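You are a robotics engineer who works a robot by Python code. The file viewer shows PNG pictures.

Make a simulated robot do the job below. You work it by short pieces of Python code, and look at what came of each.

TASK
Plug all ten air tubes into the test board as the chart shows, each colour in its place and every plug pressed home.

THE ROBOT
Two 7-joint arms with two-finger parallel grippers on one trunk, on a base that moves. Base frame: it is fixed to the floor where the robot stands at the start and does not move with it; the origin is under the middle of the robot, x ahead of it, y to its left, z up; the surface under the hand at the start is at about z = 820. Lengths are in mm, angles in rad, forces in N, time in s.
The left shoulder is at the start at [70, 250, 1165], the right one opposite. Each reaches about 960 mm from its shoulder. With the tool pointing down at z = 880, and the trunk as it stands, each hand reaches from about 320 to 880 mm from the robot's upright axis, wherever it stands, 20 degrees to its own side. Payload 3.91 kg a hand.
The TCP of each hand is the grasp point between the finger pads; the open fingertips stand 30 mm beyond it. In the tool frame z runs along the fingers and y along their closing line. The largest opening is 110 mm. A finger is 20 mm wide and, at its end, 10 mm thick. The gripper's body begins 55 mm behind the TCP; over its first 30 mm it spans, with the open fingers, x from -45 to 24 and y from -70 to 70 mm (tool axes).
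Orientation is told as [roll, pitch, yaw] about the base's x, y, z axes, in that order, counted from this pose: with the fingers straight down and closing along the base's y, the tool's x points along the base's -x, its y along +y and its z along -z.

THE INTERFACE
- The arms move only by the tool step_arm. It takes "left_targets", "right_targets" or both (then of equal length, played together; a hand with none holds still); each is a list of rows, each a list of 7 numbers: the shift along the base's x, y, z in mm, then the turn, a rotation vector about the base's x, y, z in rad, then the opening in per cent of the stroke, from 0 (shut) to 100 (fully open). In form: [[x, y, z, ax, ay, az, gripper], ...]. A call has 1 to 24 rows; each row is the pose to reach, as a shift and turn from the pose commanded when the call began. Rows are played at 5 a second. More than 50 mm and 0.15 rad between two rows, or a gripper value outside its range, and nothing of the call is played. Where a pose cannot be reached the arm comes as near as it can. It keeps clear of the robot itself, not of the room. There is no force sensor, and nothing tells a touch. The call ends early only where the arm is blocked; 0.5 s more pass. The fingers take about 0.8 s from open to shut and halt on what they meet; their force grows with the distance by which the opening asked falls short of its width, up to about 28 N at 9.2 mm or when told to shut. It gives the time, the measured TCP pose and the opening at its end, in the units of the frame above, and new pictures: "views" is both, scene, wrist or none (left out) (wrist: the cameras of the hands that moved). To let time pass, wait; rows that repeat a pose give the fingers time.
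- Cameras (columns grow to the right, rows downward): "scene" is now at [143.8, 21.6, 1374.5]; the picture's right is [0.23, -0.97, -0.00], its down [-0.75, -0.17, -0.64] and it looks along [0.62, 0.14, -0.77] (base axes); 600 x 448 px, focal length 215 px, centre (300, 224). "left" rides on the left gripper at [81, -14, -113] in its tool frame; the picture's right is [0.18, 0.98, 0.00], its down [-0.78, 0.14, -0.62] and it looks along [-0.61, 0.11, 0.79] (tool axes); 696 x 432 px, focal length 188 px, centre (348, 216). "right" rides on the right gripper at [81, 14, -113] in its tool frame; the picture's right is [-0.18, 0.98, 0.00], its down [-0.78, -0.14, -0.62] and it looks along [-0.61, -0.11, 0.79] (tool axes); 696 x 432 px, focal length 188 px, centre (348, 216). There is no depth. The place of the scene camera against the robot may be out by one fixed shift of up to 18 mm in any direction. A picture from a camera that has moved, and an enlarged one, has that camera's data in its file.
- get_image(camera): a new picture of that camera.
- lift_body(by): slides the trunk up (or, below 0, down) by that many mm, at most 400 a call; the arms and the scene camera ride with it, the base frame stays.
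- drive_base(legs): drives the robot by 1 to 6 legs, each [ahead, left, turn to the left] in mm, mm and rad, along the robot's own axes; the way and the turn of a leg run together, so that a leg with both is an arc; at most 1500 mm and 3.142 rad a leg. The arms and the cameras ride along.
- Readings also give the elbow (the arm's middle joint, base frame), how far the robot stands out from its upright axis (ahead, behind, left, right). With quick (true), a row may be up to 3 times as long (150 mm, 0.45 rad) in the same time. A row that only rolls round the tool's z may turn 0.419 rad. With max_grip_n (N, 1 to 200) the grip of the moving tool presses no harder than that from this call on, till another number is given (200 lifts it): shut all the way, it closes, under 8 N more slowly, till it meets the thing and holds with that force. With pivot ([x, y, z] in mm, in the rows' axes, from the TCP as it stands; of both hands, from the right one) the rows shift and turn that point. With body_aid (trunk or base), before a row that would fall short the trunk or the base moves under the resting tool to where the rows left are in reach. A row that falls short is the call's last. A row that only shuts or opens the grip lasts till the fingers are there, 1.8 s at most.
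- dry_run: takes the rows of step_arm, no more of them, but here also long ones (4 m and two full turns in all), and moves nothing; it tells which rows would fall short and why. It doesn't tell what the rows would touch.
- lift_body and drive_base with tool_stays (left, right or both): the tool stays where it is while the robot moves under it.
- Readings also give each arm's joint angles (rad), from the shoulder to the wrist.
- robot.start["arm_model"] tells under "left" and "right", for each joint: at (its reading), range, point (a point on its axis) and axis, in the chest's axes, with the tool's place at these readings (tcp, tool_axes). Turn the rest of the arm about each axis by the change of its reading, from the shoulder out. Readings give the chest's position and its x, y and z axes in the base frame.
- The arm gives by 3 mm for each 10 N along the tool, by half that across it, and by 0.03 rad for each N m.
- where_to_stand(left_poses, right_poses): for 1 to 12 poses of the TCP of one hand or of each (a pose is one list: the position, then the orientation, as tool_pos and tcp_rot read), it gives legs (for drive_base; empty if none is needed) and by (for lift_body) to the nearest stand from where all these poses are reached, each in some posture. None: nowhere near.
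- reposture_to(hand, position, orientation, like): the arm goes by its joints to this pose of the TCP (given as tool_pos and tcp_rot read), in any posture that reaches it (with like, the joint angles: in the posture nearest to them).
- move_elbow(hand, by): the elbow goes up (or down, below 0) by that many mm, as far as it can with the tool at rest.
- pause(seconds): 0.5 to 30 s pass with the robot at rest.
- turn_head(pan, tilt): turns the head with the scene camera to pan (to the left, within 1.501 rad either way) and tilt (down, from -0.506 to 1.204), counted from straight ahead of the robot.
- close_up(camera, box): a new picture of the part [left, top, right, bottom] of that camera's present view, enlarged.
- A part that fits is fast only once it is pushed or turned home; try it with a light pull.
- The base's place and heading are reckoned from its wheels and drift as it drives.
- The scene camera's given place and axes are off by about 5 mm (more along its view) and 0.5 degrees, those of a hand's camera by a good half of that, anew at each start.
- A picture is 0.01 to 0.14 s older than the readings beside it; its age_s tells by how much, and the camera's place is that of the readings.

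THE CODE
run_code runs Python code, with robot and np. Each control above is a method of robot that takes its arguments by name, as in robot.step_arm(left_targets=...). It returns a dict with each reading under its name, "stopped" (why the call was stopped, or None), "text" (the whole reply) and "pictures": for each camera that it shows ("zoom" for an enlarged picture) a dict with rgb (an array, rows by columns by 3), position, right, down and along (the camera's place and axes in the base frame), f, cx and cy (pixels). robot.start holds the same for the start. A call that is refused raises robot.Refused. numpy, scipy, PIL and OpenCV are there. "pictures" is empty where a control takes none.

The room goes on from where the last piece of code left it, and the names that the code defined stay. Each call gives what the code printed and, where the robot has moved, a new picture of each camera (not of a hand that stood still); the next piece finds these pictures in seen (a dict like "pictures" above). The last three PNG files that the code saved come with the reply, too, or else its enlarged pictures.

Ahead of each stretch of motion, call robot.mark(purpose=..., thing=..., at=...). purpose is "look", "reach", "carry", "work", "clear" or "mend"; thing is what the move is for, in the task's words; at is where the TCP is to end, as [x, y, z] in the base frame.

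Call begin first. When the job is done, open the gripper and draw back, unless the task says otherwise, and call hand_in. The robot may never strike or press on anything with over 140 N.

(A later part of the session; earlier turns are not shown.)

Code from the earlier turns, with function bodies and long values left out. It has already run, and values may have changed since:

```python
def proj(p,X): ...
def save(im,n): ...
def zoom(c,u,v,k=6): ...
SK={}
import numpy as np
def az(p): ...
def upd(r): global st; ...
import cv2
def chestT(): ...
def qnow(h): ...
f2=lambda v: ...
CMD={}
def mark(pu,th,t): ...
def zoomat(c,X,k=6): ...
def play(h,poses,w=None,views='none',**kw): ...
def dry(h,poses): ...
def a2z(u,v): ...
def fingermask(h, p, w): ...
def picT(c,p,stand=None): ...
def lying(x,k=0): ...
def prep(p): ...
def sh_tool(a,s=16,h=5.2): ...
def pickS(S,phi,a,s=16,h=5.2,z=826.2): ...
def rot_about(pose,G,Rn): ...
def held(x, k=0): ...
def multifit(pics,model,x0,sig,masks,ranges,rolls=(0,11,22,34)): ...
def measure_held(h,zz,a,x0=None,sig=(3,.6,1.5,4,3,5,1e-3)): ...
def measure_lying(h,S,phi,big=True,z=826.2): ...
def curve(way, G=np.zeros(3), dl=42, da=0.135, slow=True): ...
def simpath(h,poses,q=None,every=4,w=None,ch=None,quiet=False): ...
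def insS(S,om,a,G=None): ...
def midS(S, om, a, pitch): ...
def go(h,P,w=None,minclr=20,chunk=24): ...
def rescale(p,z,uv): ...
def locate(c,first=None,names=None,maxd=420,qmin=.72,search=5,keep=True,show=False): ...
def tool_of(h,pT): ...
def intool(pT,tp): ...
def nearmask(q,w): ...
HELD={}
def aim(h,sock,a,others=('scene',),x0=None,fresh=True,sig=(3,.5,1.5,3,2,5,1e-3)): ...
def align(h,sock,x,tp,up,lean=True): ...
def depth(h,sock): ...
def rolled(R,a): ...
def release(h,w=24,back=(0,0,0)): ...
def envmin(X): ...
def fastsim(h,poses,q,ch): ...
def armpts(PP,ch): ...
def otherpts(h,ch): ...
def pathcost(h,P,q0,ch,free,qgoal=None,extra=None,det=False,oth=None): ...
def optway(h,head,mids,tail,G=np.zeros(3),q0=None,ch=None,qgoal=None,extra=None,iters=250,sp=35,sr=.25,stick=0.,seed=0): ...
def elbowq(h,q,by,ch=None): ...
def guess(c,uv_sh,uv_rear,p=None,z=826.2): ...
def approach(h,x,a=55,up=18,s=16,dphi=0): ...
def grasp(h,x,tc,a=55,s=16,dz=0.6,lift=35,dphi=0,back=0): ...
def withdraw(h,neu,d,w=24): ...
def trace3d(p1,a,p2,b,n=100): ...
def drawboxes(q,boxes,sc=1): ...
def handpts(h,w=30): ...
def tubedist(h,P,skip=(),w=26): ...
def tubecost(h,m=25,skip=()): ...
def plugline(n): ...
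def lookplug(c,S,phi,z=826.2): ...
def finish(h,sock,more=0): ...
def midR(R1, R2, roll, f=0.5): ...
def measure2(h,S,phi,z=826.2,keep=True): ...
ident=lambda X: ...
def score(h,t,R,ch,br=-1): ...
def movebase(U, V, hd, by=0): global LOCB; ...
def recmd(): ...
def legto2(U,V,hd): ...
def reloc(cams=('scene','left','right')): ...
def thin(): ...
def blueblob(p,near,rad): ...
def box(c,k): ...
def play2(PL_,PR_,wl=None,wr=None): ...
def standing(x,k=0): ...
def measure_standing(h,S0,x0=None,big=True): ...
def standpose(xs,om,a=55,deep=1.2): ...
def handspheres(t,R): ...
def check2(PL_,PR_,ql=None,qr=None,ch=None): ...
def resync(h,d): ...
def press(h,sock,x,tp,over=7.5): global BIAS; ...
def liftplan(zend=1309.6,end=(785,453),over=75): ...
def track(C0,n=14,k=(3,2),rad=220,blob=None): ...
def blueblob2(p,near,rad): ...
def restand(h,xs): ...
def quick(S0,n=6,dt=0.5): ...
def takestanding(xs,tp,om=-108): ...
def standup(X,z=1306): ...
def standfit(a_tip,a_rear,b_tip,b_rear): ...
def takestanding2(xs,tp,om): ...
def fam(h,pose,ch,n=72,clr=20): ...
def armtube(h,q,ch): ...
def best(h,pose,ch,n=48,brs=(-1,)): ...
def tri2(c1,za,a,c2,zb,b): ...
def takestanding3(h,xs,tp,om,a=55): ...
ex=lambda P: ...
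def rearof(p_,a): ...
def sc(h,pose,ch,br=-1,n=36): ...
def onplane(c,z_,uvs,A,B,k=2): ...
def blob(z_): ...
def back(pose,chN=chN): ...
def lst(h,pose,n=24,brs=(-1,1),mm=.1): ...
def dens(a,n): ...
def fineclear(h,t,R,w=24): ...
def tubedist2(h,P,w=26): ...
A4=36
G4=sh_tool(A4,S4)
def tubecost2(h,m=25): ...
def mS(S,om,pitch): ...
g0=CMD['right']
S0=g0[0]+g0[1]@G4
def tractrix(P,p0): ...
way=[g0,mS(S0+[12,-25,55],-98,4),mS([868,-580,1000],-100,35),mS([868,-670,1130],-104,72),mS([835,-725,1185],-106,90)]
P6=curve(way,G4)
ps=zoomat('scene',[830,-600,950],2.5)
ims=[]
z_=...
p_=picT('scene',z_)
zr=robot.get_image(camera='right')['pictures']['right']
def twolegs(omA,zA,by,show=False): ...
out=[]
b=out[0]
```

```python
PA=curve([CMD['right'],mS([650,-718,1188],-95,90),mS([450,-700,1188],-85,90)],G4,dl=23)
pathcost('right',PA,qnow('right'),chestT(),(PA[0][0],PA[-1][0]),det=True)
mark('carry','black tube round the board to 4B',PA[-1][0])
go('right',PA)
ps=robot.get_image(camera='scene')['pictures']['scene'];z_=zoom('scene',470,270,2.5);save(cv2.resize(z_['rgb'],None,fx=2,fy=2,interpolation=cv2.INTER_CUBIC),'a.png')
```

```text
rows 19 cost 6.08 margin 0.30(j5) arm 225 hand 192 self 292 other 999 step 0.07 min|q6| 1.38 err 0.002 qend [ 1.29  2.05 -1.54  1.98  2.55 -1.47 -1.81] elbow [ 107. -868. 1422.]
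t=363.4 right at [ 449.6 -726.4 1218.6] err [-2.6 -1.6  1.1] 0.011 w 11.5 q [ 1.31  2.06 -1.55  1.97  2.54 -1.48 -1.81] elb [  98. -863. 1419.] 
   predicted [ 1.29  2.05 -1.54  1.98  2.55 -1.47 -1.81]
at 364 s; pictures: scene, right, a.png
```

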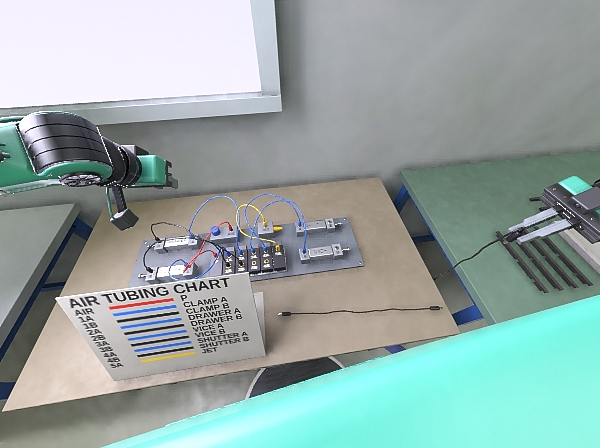

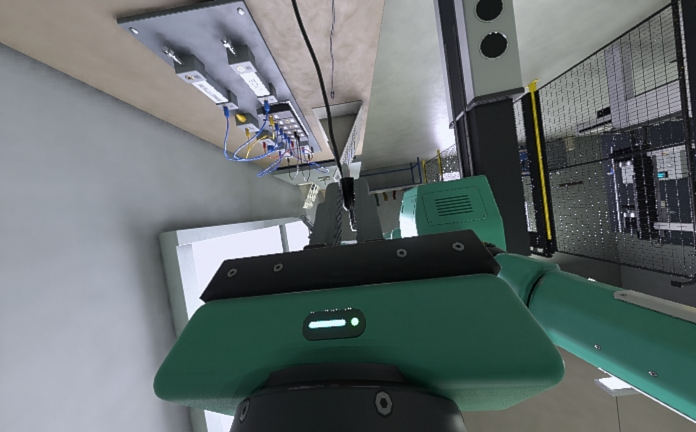

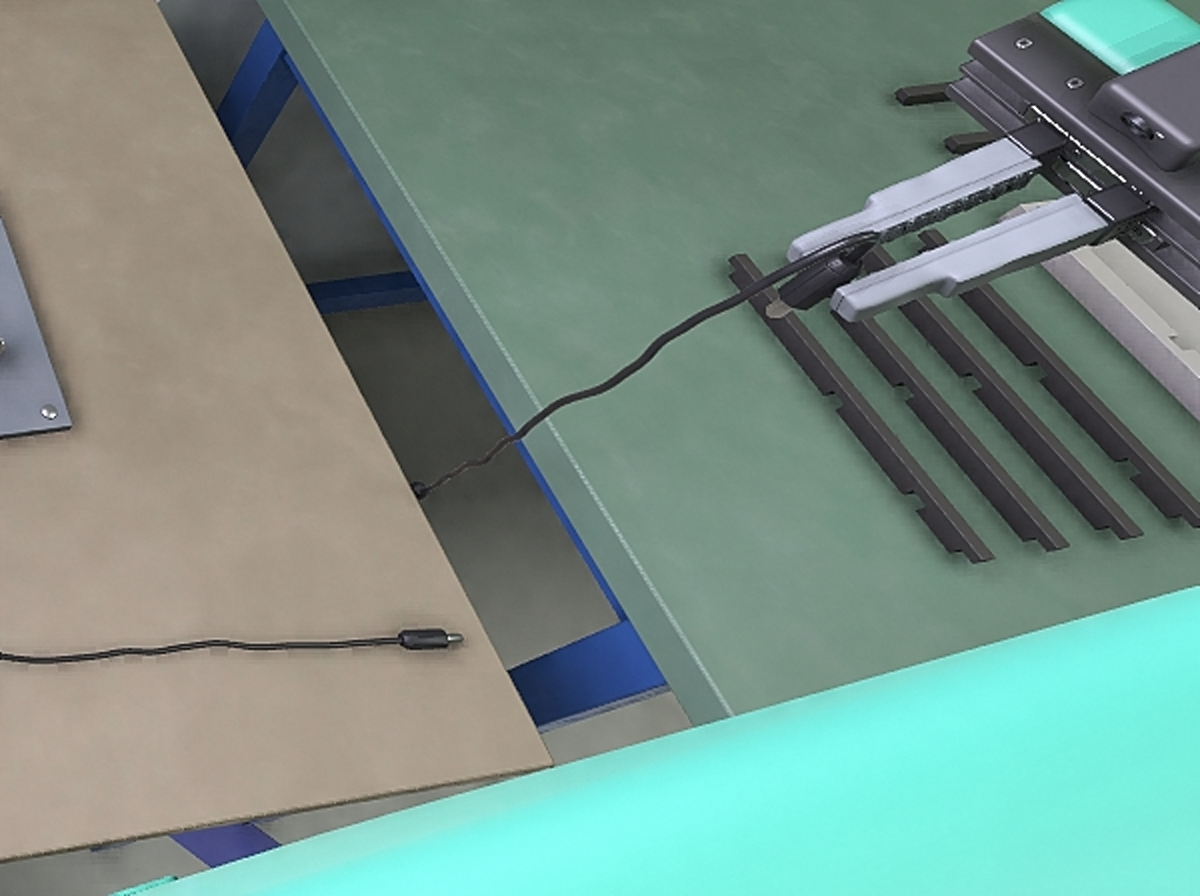

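```python
def legB(o,by,show=False):
    q_=elbowq('right',qnow('right'),by) if by else qnow('right')
    B1=curve([CMD['right'],mS([455,-620,1210],o[0],90),mS([478,-520,1195],o[1],90),mS([535,-400,1090],o[2],90)],G4,dl=22)
    B2=curve([B1[-1],mS([590,-275,1000],-122,90),mS(SK['4B']+[-12,-20,80],-125,90),mS(SK['4B']+[0,0,23],-125,90)],G4,dl=30)
    return pathcost('right',B1+B2,q_,chestT(),(B1[0][0],B2[-1][0]),det=show),B1,B2,q_
out=sorted((legB((o1,o2,o3),by)[0],o1,o2,o3,by) for o1 in (-75,-88) for o2 in (-80,-95) for o3 in (-100,-112) for by in (0,-50,-100,-150))
print(out[:6])
for b in (out[0],[o for o in out if o[4]==0][0],[o for o in out if o[3]==-112][0]):
    c,B1,B2,q_=legB(b[1:4],b[4],True);print(b,f2(q_))
```

```text
[(np.float64(15.349975428727044), -75, -80, -100, 0), (np.float64(15.361573027429031), -88, -80, -100, 0), (np.float64(16.583979014480757), -75, -80, -100, -50), (np.float64(16.62155968384209), -88, -80, -100, -50), (np.float64(17.425311837512965), -75, -95, -100, 0), (np.float64(17.526352002069615), -88, -95, -100, 0)]
rows 32 cost 15.35 margin 0.12(j4) arm 115 hand 27 self 178 other 999 step 0.42 min|q6| 0.35 err 0.003 qend [ 0.6   0.61 -1.39  1.86  0.13 -0.6   0.73] elbow [ 440. -679. 1099.]
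(np.float64(15.349975428727044), -75, -80, -100, 0) [ 1.31  2.06 -1.55  1.97  2.54 -1.48 -1.81]
rows 32 cost 15.35 margin 0.12(j4) arm 115 hand 27 self 178 other 999 step 0.42 min|q6| 0.35 err 0.003 qend [ 0.6   0.61 -1.39  1.86  0.13 -0.6   0.73] elbow [ 440. -679. 1099.]
(np.float64(15.349975428727044), -75, -80, -100, 0) [ 1.31  2.06 -1.55  1.97  2.54 -1.48 -1.81]
rows 32 cost 18.25 margin 0.05(j4) arm 115 hand 27 self 178 other 999 step 0.26 min|q6| 0.33 err 0.003 qend [ 0.62  0.61 -1.41  1.86  0.12 -0.6   0.77] elbow [ 445. -679. 1103.]
(np.float64(18.249281359756576), -75, -80, -112, 0) [ 1.31  2.06 -1.55  1.97  2.54 -1.48 -1.81]
at 364 s; pictures: none, as the robot has not moved
```

```python
B1=curve([CMD['right'],mS([455,-620,1210],-80,90),mS([490,-520,1190],-84,90),mS([552,-405,1085],-102,90)],G4,dl=22)
pathcost('right',B1,qnow('right'),chestT(),(B1[0][0],B1[-1][0]),det=True);print(dry('right',B1))
mark('carry','black tube to 4B',mS(SK['4B']+[0,0,23],-125,90)[0])
go('right',B1)
z_=zoomat('scene',[550,-500,930],2.5);save(cv2.resize(z_['rgb'],None,fx=2,fy=2,interpolation=cv2.INTER_CUBIC),'a.png')
```

```text
rows 19 cost 7.39 margin 0.15(j4) arm 336 hand 227 self 285 other 999 step 0.10 min|q6| 0.42 err 0.003 qend [ 1.12  1.45 -1.62  2.33  1.82 -0.42 -0.79] elbow [ 325. -875. 1346.]
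every row is in reach
t=370.3 right at [ 543.9 -429.4 1115.1] err [-2.9 -0.   0.6] 0.01 w 11.5 q [ 1.06  1.47 -1.56  2.36  1.83 -0.41 -0.79] elb [ 318. -877. 1349.] 
   predicted [ 1.12  1.45 -1.62  2.33  1.82 -0.42 -0.79]
at 370 s; pictures: scene, right, a.png
```

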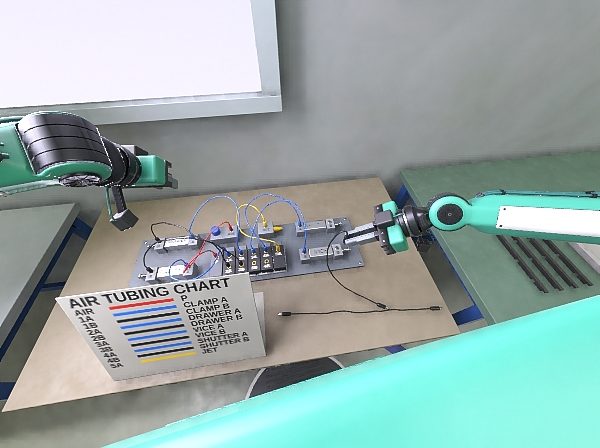

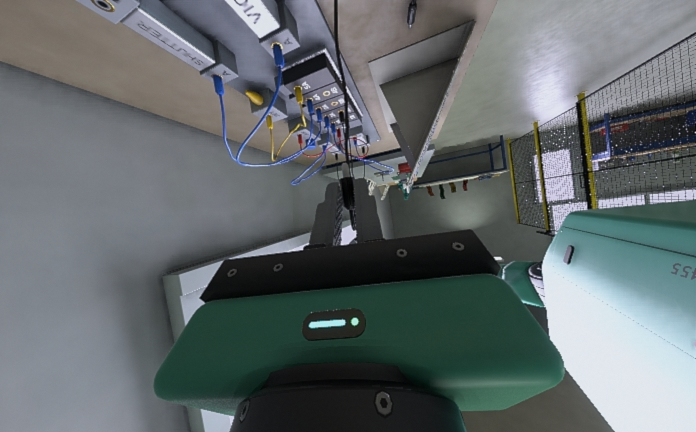

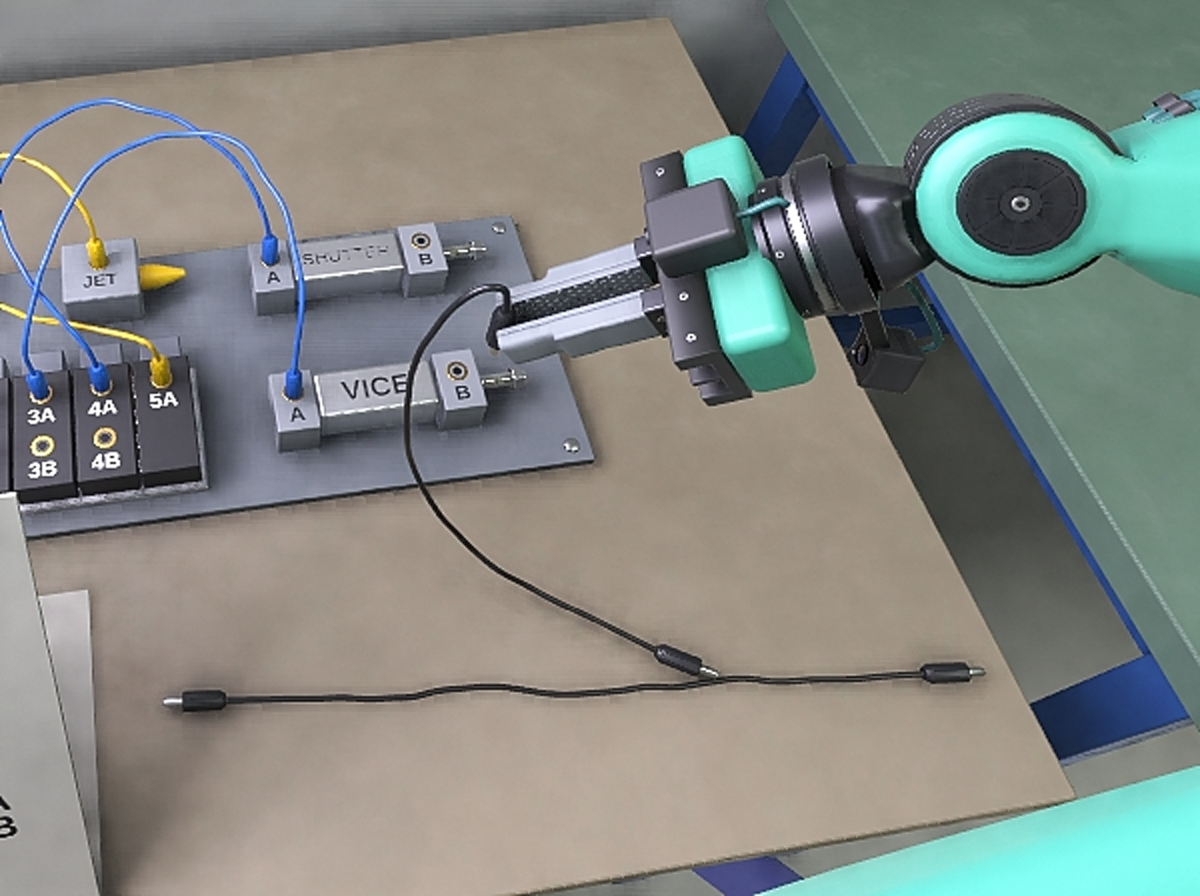

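```python
hv=mS(SK['4B']+[0,0,23],-130,90)
for om in (-130,-145):
  B2=curve([CMD['right'],mS([575,-300,1025],om+5,90),mS([600,-215,975],om,90),mS(SK['4B']+[-8,-10,65],-133,90),hv],G4,dl=26)
  pathcost('right',B2,qnow('right'),chestT(),(B2[0][0],B2[-1][0]),det=True);print(tubedist2('right',B2).round(0))
```

```text
rows 15 cost 8.90 margin 0.12(j4) arm 100 hand 21 self 144 other 999 step 0.46 min|q6| 0.34 err 0.003 qend [ 0.56  0.59 -1.37  1.88  0.02 -0.68  0.84] elbow [ 433. -673. 1088.]
[178. 163. 144. 127. 112. 100.  93.  92.  95.  92.  72.  51.  38.  28.  25.]
rows 15 cost 13.78 margin 0.06(j4) arm 95 hand 3 self 105 other 999 step 0.54 min|q6| 0.34 err 0.003 qend [ 0.59  0.59 -1.4   1.88  0.   -0.68  0.88] elbow [ 440. -673. 1094.]
[178. 165. 147. 131. 117. 106.  97.  95.  97. 100.  75.  52.  38.  28.  25.]
at 370 s; pictures: none, as the robot has not moved
```

```python
B2=curve([CMD['right'],mS([585,-300,1020],-122,90),mS([608,-218,970],-133,90),mS(SK['4B']+[-8,-10,65],-132,90),hv],G4,dl=26)
pathcost('right',B2,qnow('right'),chestT(),(B2[0][0],B2[-1][0]),det=True)
go('right',B2)
x,tp,im,zr=aim('right','4B',A4,others=('scene',));save(im,'f_right.png');save(zr['rgb'],'o_right.png')
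z_=zoomat('scene',[570,-330,880],2.8);save(cv2.resize(z_['rgb'],None,fx=2,fy=2,interpolation=cv2.INTER_CUBIC),'a.png')
```

```text
rows 15 cost 7.25 margin 0.16(j4) arm 101 hand 26 self 144 other 999 step 0.41 min|q6| 0.35 err 0.002 qend [ 0.55  0.59 -1.35  1.88  0.02 -0.68  0.83] elbow [ 430. -672. 1086.]
t=374.5 right at [ 617.9 -201.6  919.5] err [-0.8 -2.   1.7] 0.011 w 11.5 q [ 0.54  0.6  -1.34  1.91  0.02 -0.7   0.83] elb [ 429. -678. 1087.] 
   predicted [ 0.55  0.59 -1.35  1.88  0.02 -0.68  0.83]
right sockets ['3B', '4B'] corr [ 0.86  0.02 -0.55 -0.07  1.48  0.68] res [0.3 0.2]
scene sockets ['3B', 'SB', 'VB'] corr [-0.02  0.17 -0.43 -0.56  0.29 -0.17] res [0.1 0.2 0.1]
held [ 3.04  0.26 -0.   37.1   0.89 26.48 36.  ] [0.1  0.19] 0.81
tip-socket [-2.44 -1.69 11.24] lean deg [-0.24  1.37] true-cmd [-2.19 -2.06  1.16] [-0.74  4.67 -7.17]
at 374 s; pictures: scene, right, f_right.png, o_right.png, a.png
```

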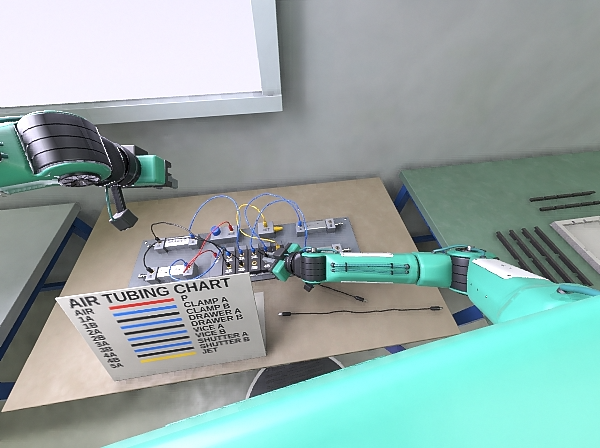

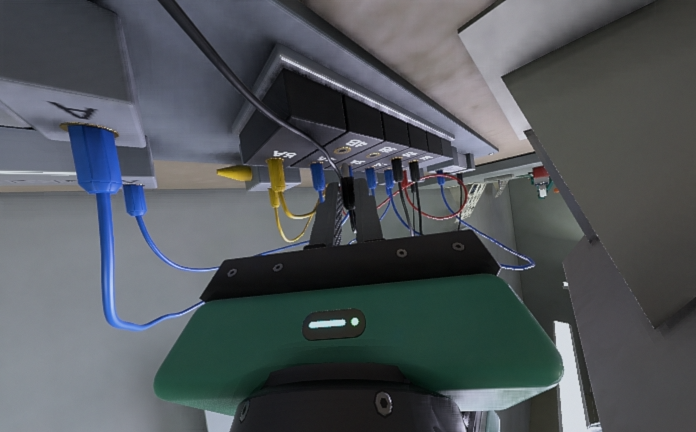

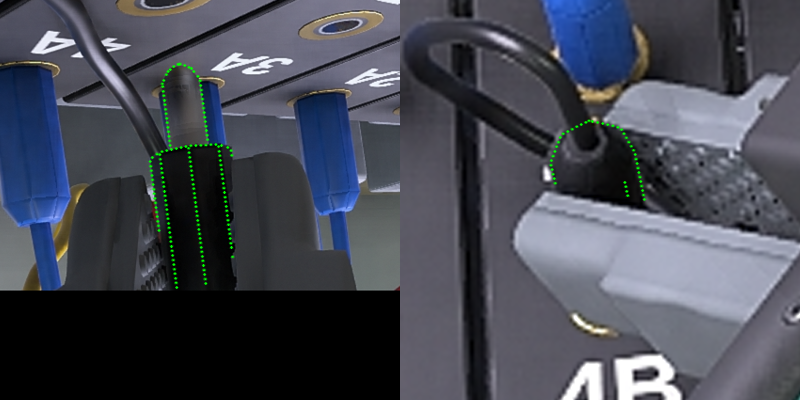

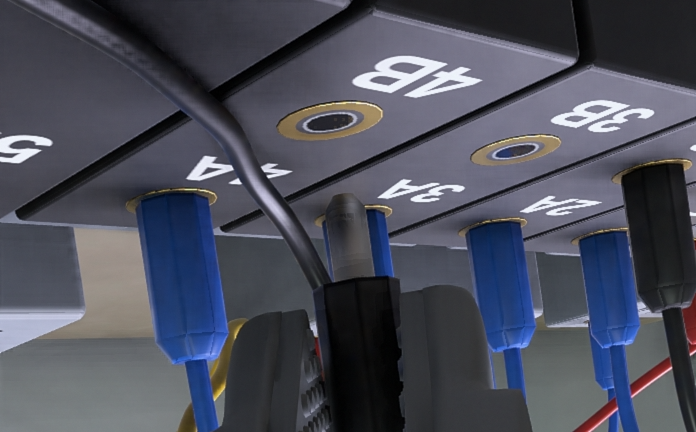

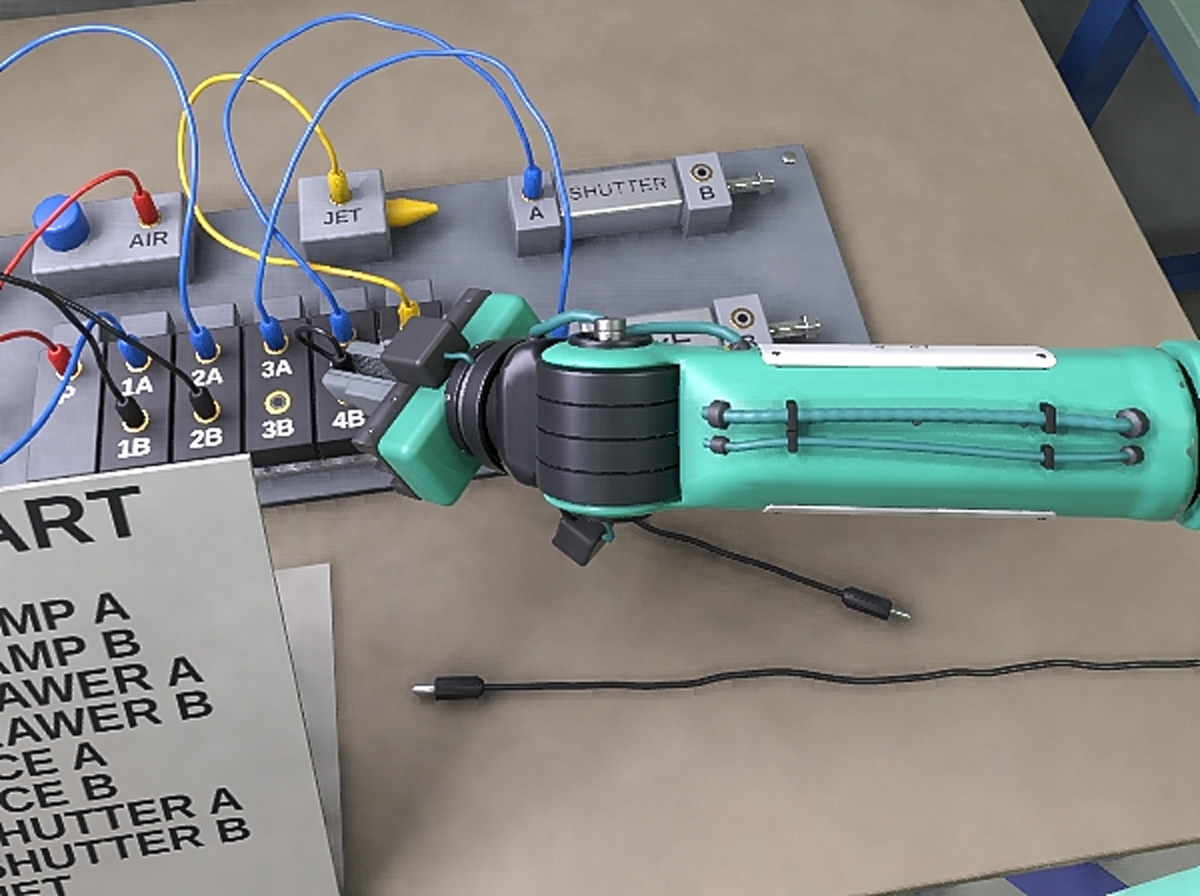

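```python
HELD['right']=x
h2=mS(SK['4B']+[2,1.5,23],-156,90)
B3=curve([CMD['right'],h2],G4,da=.1);pathcost('right',B3+[mS(SK['4B'],-156,90)],qnow('right'),chestT(),(B3[0][0],B3[-1][0]),det=True)
print(fineclear('right',*mS(SK['4B'],-156,90)),tubedist2('right',B3+[mS(SK['4B'],-156,90)]).round(0),simpath('right',B3+[mS(SK['4B'],-156,90)],quiet=True)[1])
```

```text
rows 8 cost 3.52 margin 0.61(j4) arm 29 hand -9 self 100 other 999 step 0.08 min|q6| 0.72 err 0.001 qend [ 0.31  0.39 -1.19  1.83 -0.37 -1.04  1.11] elbow [ 363. -607. 1020.]
{'rail': '51 valve', 'body': '61 chart', 'block': '91 valve', 'fing': '16 valve', 'cam': '81 chartbase'} [26. 27. 29. 31. 32. 33. 33. 33.] [np.float64(29.327223803184026), 52.0, np.float64(0.6137211688759661), np.float64(0.08072068034014968)]
at 374 s; pictures: none, as the robot has not moved
```

```python
h2=mS(SK['4B']+[2,1.5,23],-153,90);B3=curve([CMD['right'],h2],G4,da=.1)
go('right',B3)
x,tp,im,zr=aim('right','4B',A4,others=(),sig=(.7,.4,.4,1.5,1.5,5,1e-3));save(im,'f_right.png');save(zr['rgb'],'o_right.png')
z_=zoomat('scene',SK['4B']+[0,0,20],6);save(z_['rgb'],'a.png')
```

```text
t=375.9 right at [ 611.8 -191.7  920.9] err [-2.7 -1.4  3.1] 0.005 w 11.5 q [ 0.36  0.43 -1.21  1.91 -0.3  -1.06  1.06] elb [ 375. -621. 1033.] 
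   predicted [ 0.35  0.42 -1.2   1.89 -0.3  -1.04  1.05]
right sockets ['3B', '4B'] corr [ 0.26  0.78 -1.04  0.01  1.38 -0.58] res [0.5 0.5]
held [ 2.92  0.3   0.42 37.91  0.17 25.63 36.  ] [0.08] 0.58
tip-socket [-0.79 -0.56 12.38] lean deg [1.46 0.9 ] true-cmd [-2.58 -2.24  2.18] [-2.16  2.86 -2.44]
at 376 s; pictures: scene, right, f_right.png, o_right.png, a.png
```

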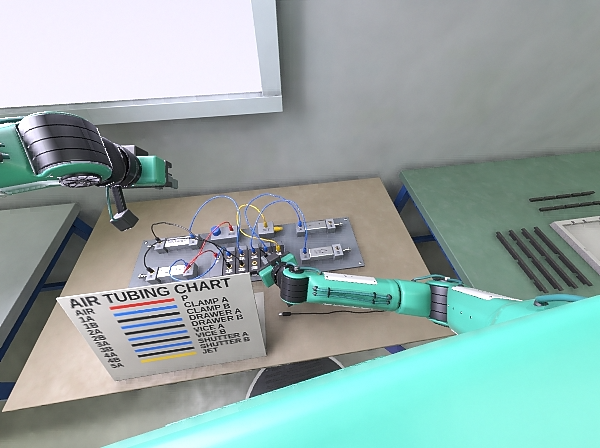

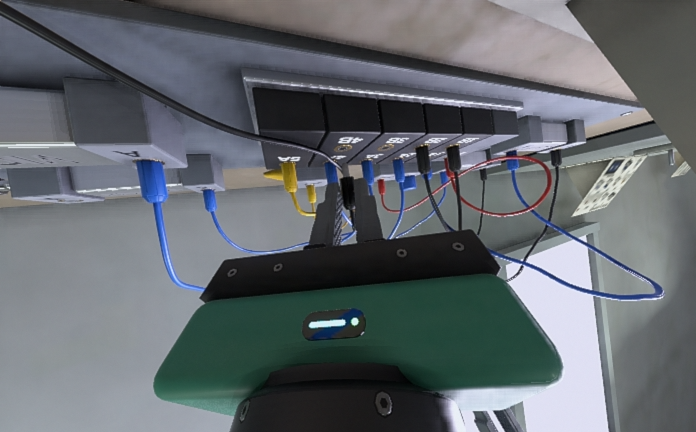

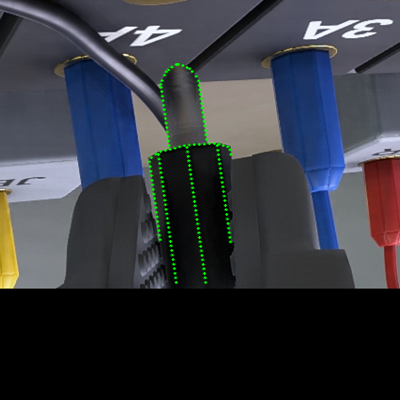

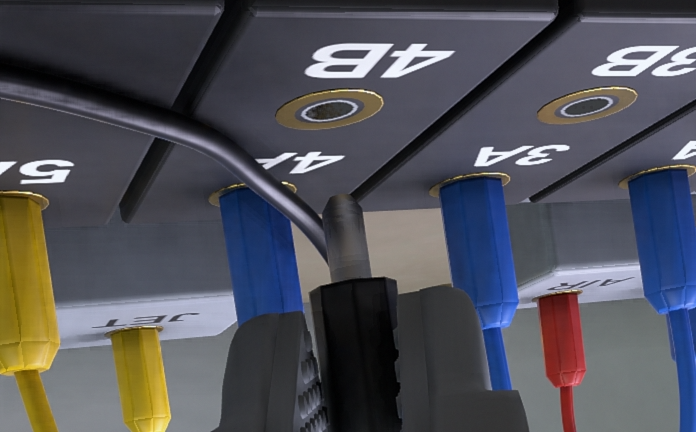

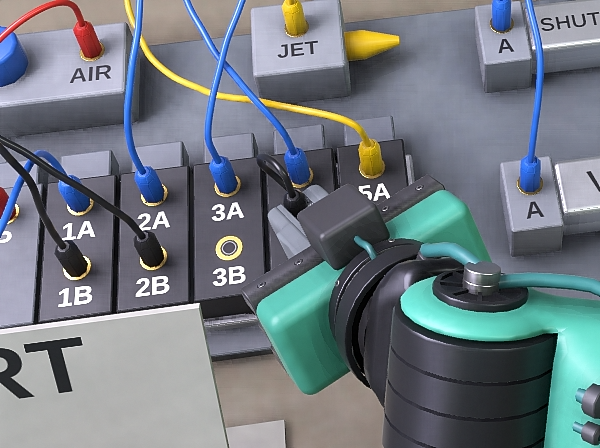

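```python
x[2]=0.2;x[3]=37.3
mark('work','press black plug into 4B',CMD['right'][0]-[0,0,25])
neu=press('right','4B',x,tp,9)
zr=zoom('right',348,180,4);save(zr['rgb'],'a.png')
```

```text
t=377.6 right at [ 611.9 -192.2  892.5] err [-3.9 -2.7  9.5] 0.022 w 12.0 q [ 0.33  0.41 -1.21  1.83 -0.36 -0.98  1.1 ] elb [ 368. -617. 1026.] 
right sockets [] corr [0. 0. 0. 0. 0. 0.] res 
  shoulder-socket (by hand pose) [ 1.8   0.78 -0.2 ] true-cmd [-1.29 -1.75 10.41]
t=378.3 right at [ 612.5 -192.   893. ] err [-3.3 -2.5 -0. ] 0.007 w 11.4 q [ 0.35  0.42 -1.22  1.85 -0.32 -1.01  1.09] elb [ 372. -619. 1030.] 
right sockets [] corr [0. 0. 0. 0. 0. 0.] res 
  shoulder-socket (by hand pose) [ 0.93  1.27 -0.82] true-cmd [-1.47 -1.05  0.37]
pull moved it -0.62
at 378 s; pictures: scene, right, g.png, a.png
```

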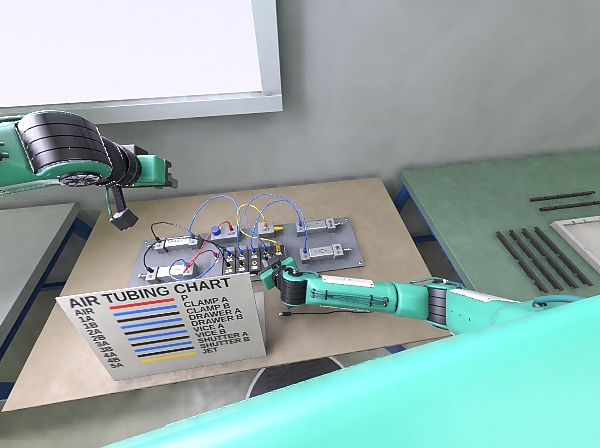

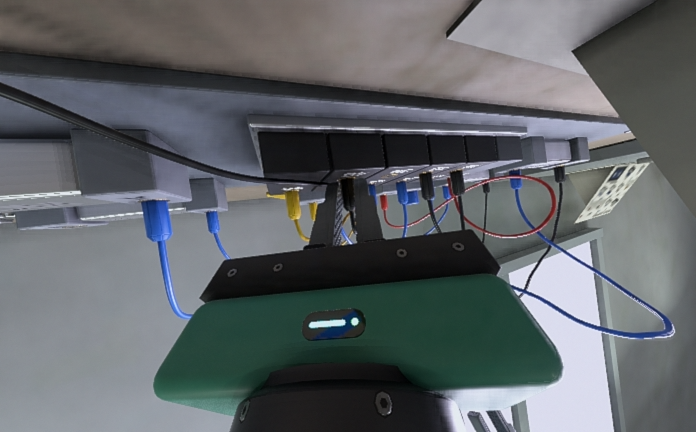

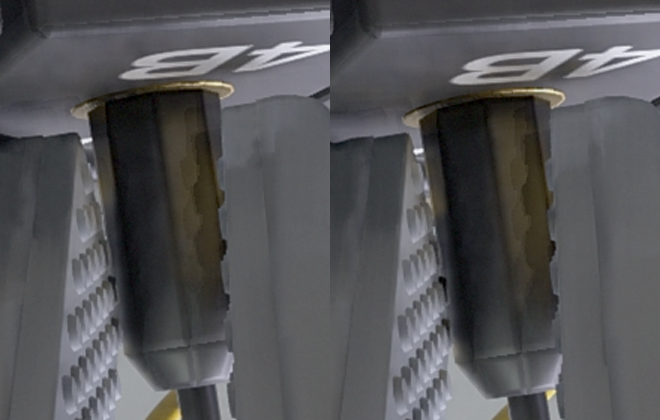

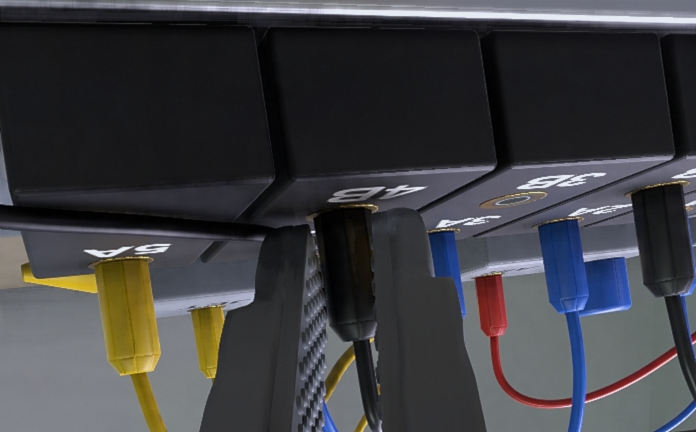

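```python
p_=picT('scene',z_)
A5=50;G5=sh_tool(A5)
est=np.array([478,-495,826.2,-116,0,20]);t,R=neu
hovR=approach('right',est,A5,60,16,0)
w1=(t+az(-140)*30+[0,0,35],R)
for by in (0,100,180):
  w2=insS([570,-310,985],-130,50);Pa=curve([(t,R),w1,w2],G5);qa=fastsim('right',Pa,qnow('right'),chestT())[0][-1];q_=elbowq('right',qa,by) if by else qa
  if by==0: pathcost('right',Pa,qnow('right'),chestT(),(t,w2[0]),det=True)
  Pb=curve([w2,midS([510,-430,960],-120,A5,42),hovR],G5);print(by,end=' ');pathcost('right',Pb+[approach('right',est,A5,0)],q_,chestT(),(w2[0],hovR[0]),det=True)
```

```text
rows 7 cost 3.52 margin 0.16(j4) arm 43 hand 4 self 97 other 999 step 0.18 min|q6| 0.99 err 0.003 qend [ 0.59  0.95 -1.25  2.35  0.43 -0.99  0.65] elbow [ 402. -783. 1173.]
0 rows 15 cost 20.60 margin -0.09(j6) arm 63 hand -32 self 166 other 999 step 0.15 min|q6| 1.04 err 0.002 qend [ 0.78  0.58 -1.68  1.68  1.05 -2.    0.3 ] elbow [ 489. -662. 1130.]
100 rows 15 cost 12.67 margin 0.14(j4) arm 63 hand -32 self 166 other 999 step 0.17 min|q6| 0.88 err 0.003 qend [ 1.22  0.4  -2.31  1.68  1.46 -1.57  0.44] elbow [ 586. -592. 1235.]
180 rows 15 cost 52.49 margin -0.29(j3) arm 63 hand -32 self 166 other 999 step 0.20 min|q6| 0.60 err 0.002 qend [ 1.48 -0.02 -2.86  1.68  1.93 -1.04  0.37] elbow [ 620. -432. 1322.]
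at 378 s; pictures: none, as the robot has not moved
```

```python
w2=insS([580,-320,955],-120,48);Pa=curve([(t,R),w1,w2],G5);pathcost('right',Pa,qnow('right'),chestT(),(t,w2[0]),det=True);print(tubedist2('right',Pa).round(0))
mark('clear','black tube in 4B',w2[0])
play('right',[(t,R),(t,R)]+Pa,[0,24]+[24]*len(Pa))
for by in (70,90,110):
  q_=elbowq('right',qnow('right'),by);Pb=curve([w2,midS([510,-430,945],-118,A5,42),hovR],G5);print(by,end=' ');pathcost('right',Pb+[approach('right',est,A5,0)],q_,chestT(),(w2[0],hovR[0]),det=True)
z_=zoomat('scene',[570,-330,880],2.8);save(cv2.resize(z_['rgb'],None,fx=2,fy=2,interpolation=cv2.INTER_CUBIC),'a.png')
```

```text
rows 8 cost 3.14 margin 0.27(j4) arm 43 hand 4 self 97 other 999 step 0.17 min|q6| 0.71 err 0.002 qend [ 0.7   1.02 -1.4   2.23  0.55 -0.71  0.46] elbow [ 409. -799. 1205.]
[38. 48. 63. 77. 72. 68. 67. 68.]
t=381.6 right at [ 568.1 -339.6  987.2] err [-0.8 -0.3  0.6] 0.008 w 23.6 q [ 0.67  1.02 -1.38  2.25  0.54 -0.72  0.46] elb [ 400. -801. 1202.] 
70 rows 15 cost 11.32 margin 0.22(j4) arm 63 hand -32 self 198 other 999 step 0.15 min|q6| 0.64 err 0.003 qend [ 1.22  0.4  -2.31  1.67  1.46 -1.57  0.44] elbow [ 585. -592. 1235.]
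90 rows 15 cost 13.85 margin 0.08(j3) arm 63 hand -32 self 198 other 999 step 0.16 min|q6| 0.61 err 0.003 qend [ 1.32  0.3  -2.49  1.67  1.59 -1.42  0.44] elbow [ 605. -552. 1266.]
110 rows 15 cost 26.40 margin -0.10(j3) arm 63 hand -32 self 198 other 999 step 0.17 min|q6| 0.58 err 0.001 qend [ 1.41  0.16 -2.67  1.67  1.74 -1.24  0.43] elbow [ 617. -499. 1296.]
at 382 s; pictures: scene, right, a.png
```

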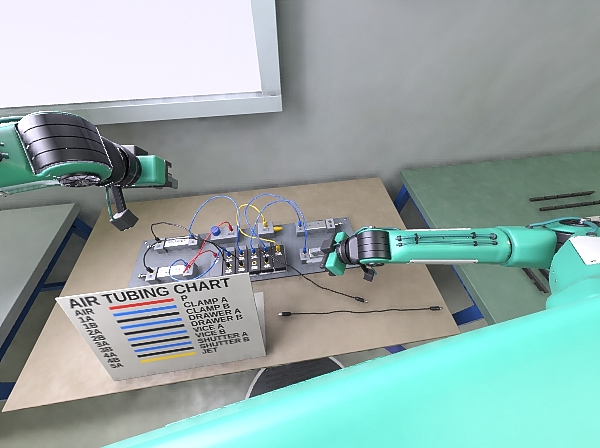

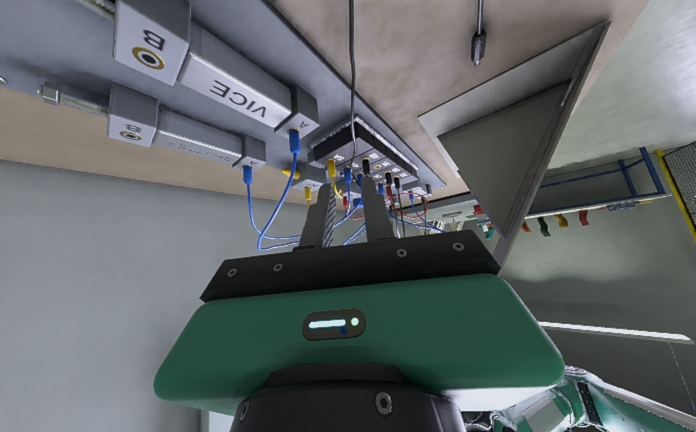

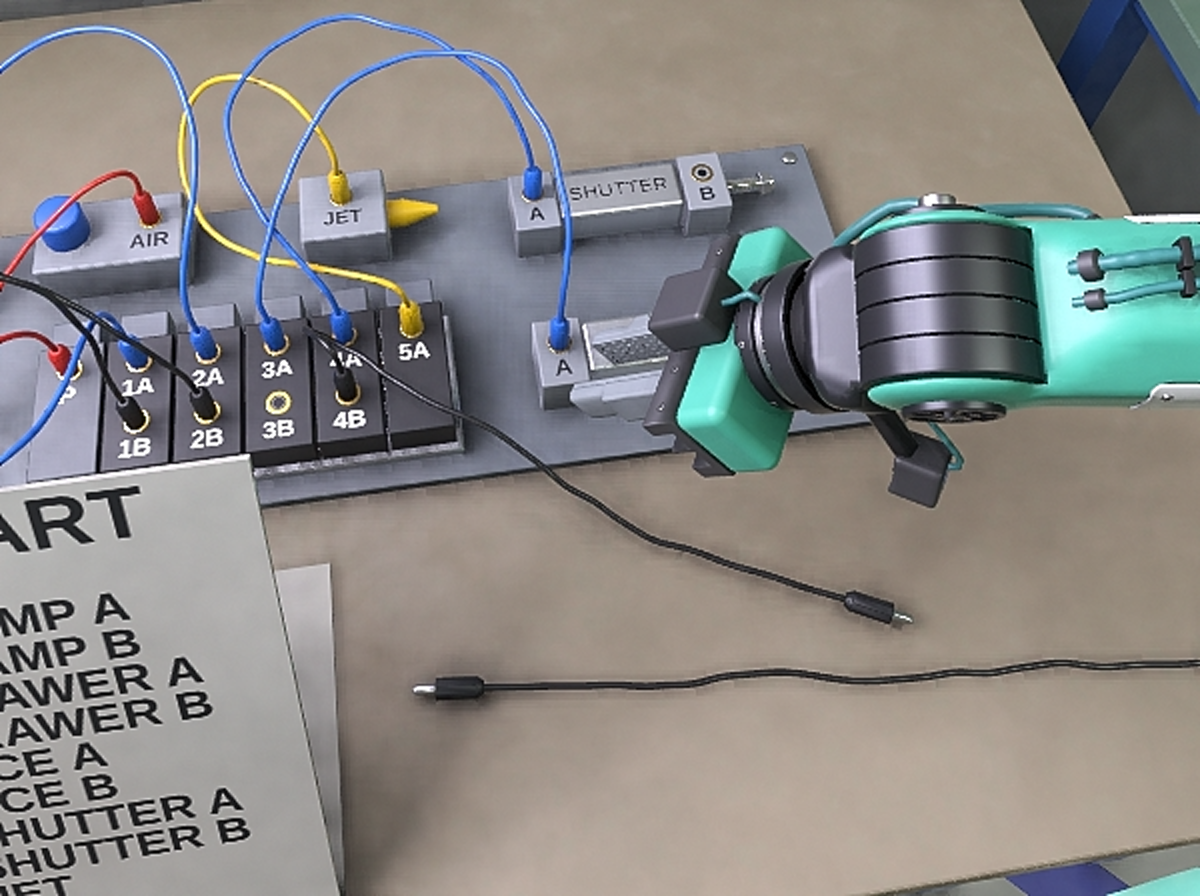

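```python
def onz(c,z_,uv,z=826.2):
    p=picT(c,z_);d=p['along']+p['right']*(uv[0]-p['cx'])/p['f']+p['down']*(uv[1]-p['cy'])/p['f'];return p['position']+d*(z-p['position'][2])/d[2]
a_=onz('scene',z_,(891/2,612/2));b_=onz('scene',z_,(846/2,599/2));ph=np.degrees(np.arctan2(*(a_-b_)[1::-1]));print(a_,ph)
o=lookplug('scene',a_[:2],ph);save(o[1],'f_left.png');kR=o[0]
hovR=approach('right',kR,A5,22,16.5,0);print(fineclear('right',*approach('right',kR,A5,0)))
best_=None
for by in (0,30,45,60):
  q_=elbowq('right',qnow('right'),by) if by else qnow('right');Pb=curve([CMD['right'],midS([505,-450,935],-118,A5,38),(hovR[0]+[0,0,30],hovR[1]),hovR],G5);print(by,end=' ');pathcost('right',Pb+[approach('right',kR,A5,0)],q_,chestT(),(w2[0],hovR[0]),det=True)
```

```text
[ 464.3 -490.8  826.2] -114.89751341887258
scene sockets ['3B', 'SB'] corr [ 0.02  0.12 -0.36 -0.56  0.38 -0.13] res [0.1 0.1]
scene plug [ 462.44 -490.87  826.2  -116.72   -0.02   17.69] [0.35]
{'rail': '44 board', 'body': '53 board', 'block': '62 board', 'fing': '78 board', 'cam': '166 vice'}
0 rows 16 cost 10.66 margin -0.01(j6) arm 71 hand -11 self 194 other 999 step 0.13 min|q6| 0.77 err 0.002 qend [ 0.84  0.57 -1.78  1.7   1.12 -1.95  0.37] elbow [ 500. -658. 1142.]
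30 rows 16 cost 6.43 margin 0.14(j6) arm 71 hand -11 self 194 other 999 step 0.12 min|q6| 0.71 err 0.003 qend [ 0.99  0.53 -1.99  1.7   1.25 -1.81  0.43] elbow [ 535. -641. 1175.]
45 rows 16 cost 5.47 margin 0.22(j4) arm 71 hand -11 self 194 other 999 step 0.12 min|q6| 0.68 err 0.002 qend [ 1.07  0.49 -2.11  1.7   1.33 -1.73  0.45] elbow [ 554. -626. 1195.]
60 rows 16 cost 5.43 margin 0.22(j4) arm 71 hand -11 self 194 other 999 step 0.13 min|q6| 0.65 err 0.002 qend [ 1.15  0.44 -2.23  1.7   1.41 -1.63  0.47] elbow [ 572. -607. 1217.]
at 382 s; pictures: f_left.png
```

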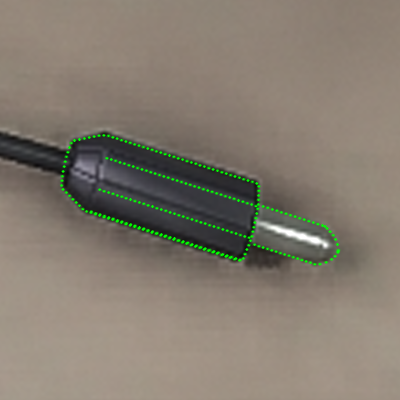

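```python
mark('reach','free plug of the black tube for SHUTTER B',hovR[0])
r=upd(robot.move_elbow(hand='right',by=58));print(f2(qnow('right')))
Pb=curve([CMD['right'],midS([505,-450,935],-118,A5,38),(hovR[0]+[0,0,30],hovR[1]),hovR],G5);pathcost('right',Pb+[approach('right',kR,A5,0)],qnow('right'),chestT(),(w2[0],hovR[0]),det=True)
go('right',Pb,24)
xk,tp,zz=measure2('right',kR,kR[3])
```

```text
[ 1.09  1.02 -1.85  2.25  0.37 -0.62  0.8 ]
rows 16 cost 5.45 margin 0.22(j4) arm 71 hand -11 self 194 other 999 step 0.13 min|q6| 0.65 err 0.003 qend [ 1.18  0.42 -2.27  1.71  1.44 -1.6   0.48] elbow [ 578. -600. 1223.]
t=386.2 right at [ 475.4 -462.3  873.2] err [-1.9 -0.9  3.3] 0.005 w 23.6 q [ 1.21  0.46 -2.24  1.79  1.43 -1.64  0.52] elb [ 579. -613. 1236.] 
   predicted [ 1.22  0.44 -2.26  1.76  1.46 -1.63  0.5 ]
right sockets [] corr [0. 0. 0. 0. 0. 0.] res 
plug [ 463.18 -489.65  826.2  -116.9     0.      9.68] [0.1] 0.54 free z 823.5 true-cmd [-2.5 -1.8  0.8]
at 386 s; pictures: scene, right, fit.png
```

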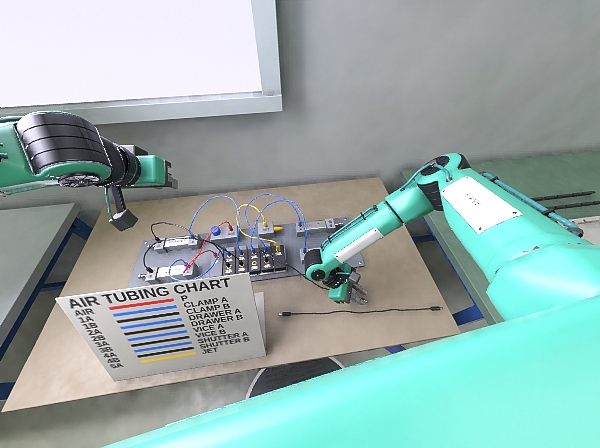

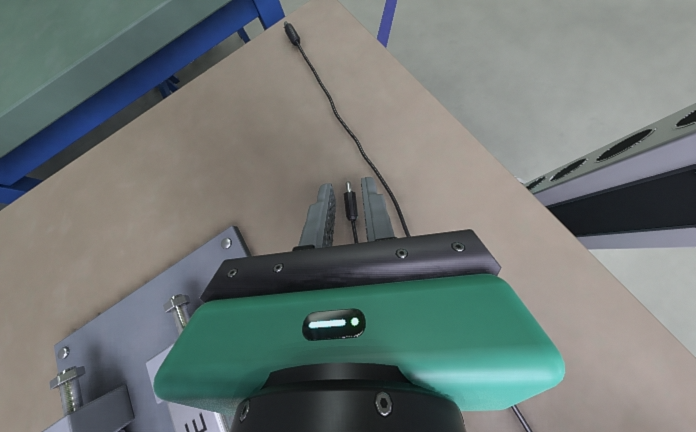

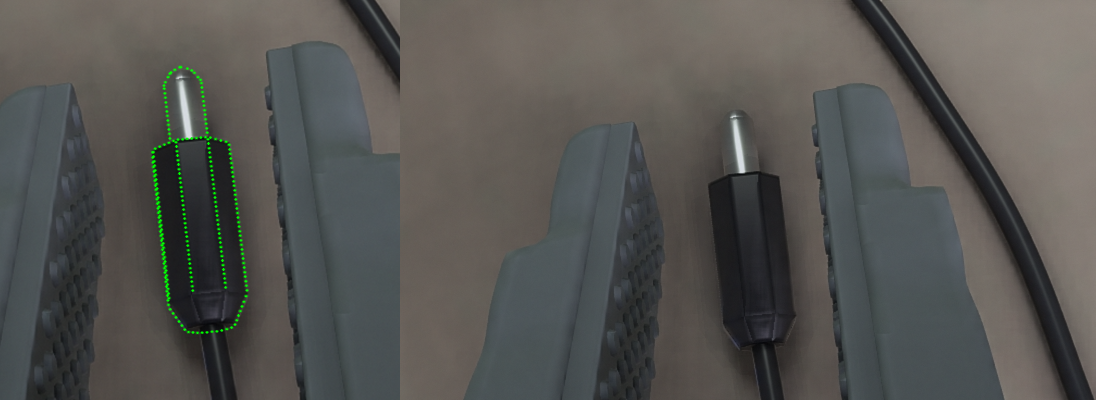

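```python
o=grasp('right',xk,tp[0]+[0,0,1.8],a=A5,s=16.5,dz=0.5)
g0=CMD['right'];S0=g0[0]+g0[1]@G5
hv=insS(SK['SB']+[0,0,23],-100,A5)
P5=optway('right',[g0,midS(S0+[10,12,45],-116,A5,3)],[midS([550,-455,960],-108,A5,32),midS([670,-445,990],-100,A5,68)],[insS(SK['SB']+[-8,-2,65],-100,A5),hv],G=G5,extra=tubecost2('right'),iters=100,sp=6,sr=.06,stick=.2)
print(tubedist2('right',P5).round(0),[round(np.linalg.norm(rearof(p_,A5)-SK['4B']-[0,0,28])) for p_ in P5])
```

```text
t=387.7 right at [ 479.1 -460.1  849.9] err [-1.6 -1.7  1.5] 0.003 w 11.9 q [ 1.17  0.44 -2.24  1.71  1.42 -1.62  0.49] elb [ 577. -602. 1219.] 
held [ 1.61  0.35 -0.34 51.51 -0.21 -2.68 50.  ] [0.07] 0.51
rows 16 cost 6.79 margin 0.34(j3) arm 87 hand 9 self 199 other 269 step 0.26 min|q6| 0.64 err 0.002 qend [ 1.1   0.92 -1.69  1.42  2.13 -0.64 -1.26] elbow [ 486. -768. 1257.]
  vias [array([ 551., -455.,  960.]), array([ 670., -445.,  989.])]
[ 78.  90. 111. 122. 125. 124. 116. 126. 126. 119. 115. 108. 105. 112. 117. 115.] [320, 307, 295, 286, 279, 276, 274, 274, 276, 280, 285, 291, 296, 299, 296, 295]
at 388 s; pictures: scene, right, 1535_zoom.png
```

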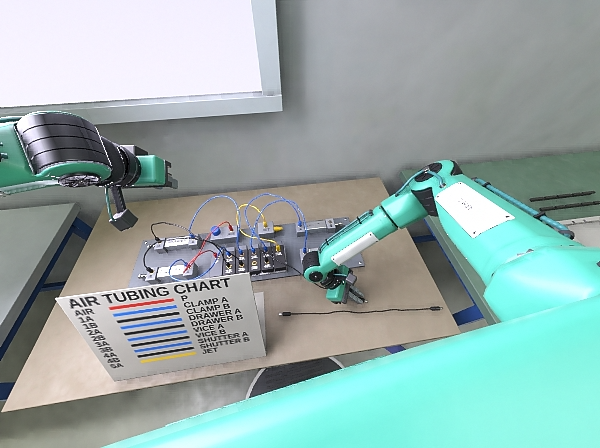

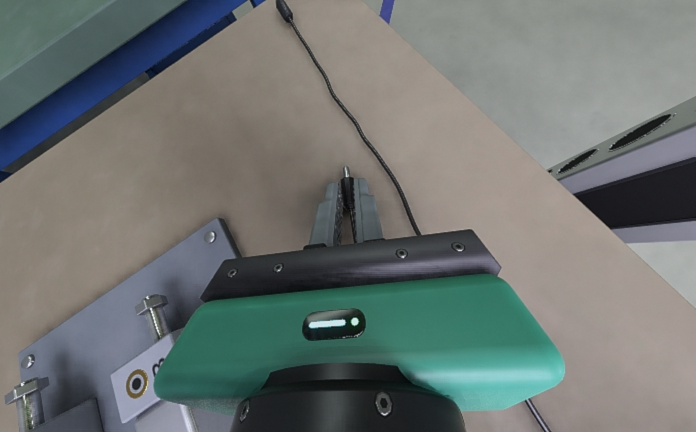

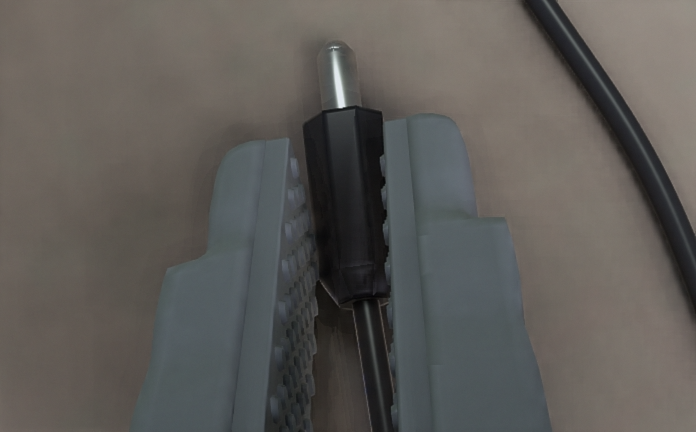

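```python
mark('carry','black tube to SHUTTER B',hv[0])
go('right',P5)
x,tp,im,zr=aim('right','SB',A5,others=('scene',));save(im,'f_right.png');save(zr['rgb'],'o_right.png')
ps=zoomat('scene',[680,-290,920],3);save(cv2.resize(ps['rgb'],None,fx=2,fy=2,interpolation=cv2.INTER_CUBIC),'a.png')
```

```text
t=391.5 right at [ 764.7 -465.2  923.5] err [-1.9 -2.9  0.7] 0.006 w 11.9 q [ 1.08  0.94 -1.66  1.44  2.09 -0.64 -1.24] elb [ 481. -772. 1258.] 
   predicted [ 1.1   0.92 -1.69  1.42  2.13 -0.64 -1.26]
right sockets ['SB', 'VB'] corr [ 0.82 -0.25  0.12 -0.01  1.16 -0.71] res [0.1 0.1]
scene sockets ['3B', 'SB', 'VB'] corr [ 0.    0.16 -0.36 -0.52  0.3  -0.09] res [0.1 0.2 0.1]
held [ 2.07  0.34 -1.1  50.27  0.31 42.83 50.  ] [0.06 0.39] 0.87
tip-socket [-1.81 -1.13  7.74] lean deg [-0.3   0.34] true-cmd [-1.71 -2.34  0.61] [ 0.25  0.69 -6.16]
at 391 s; pictures: scene, right, f_right.png, o_right.png, a.png
```

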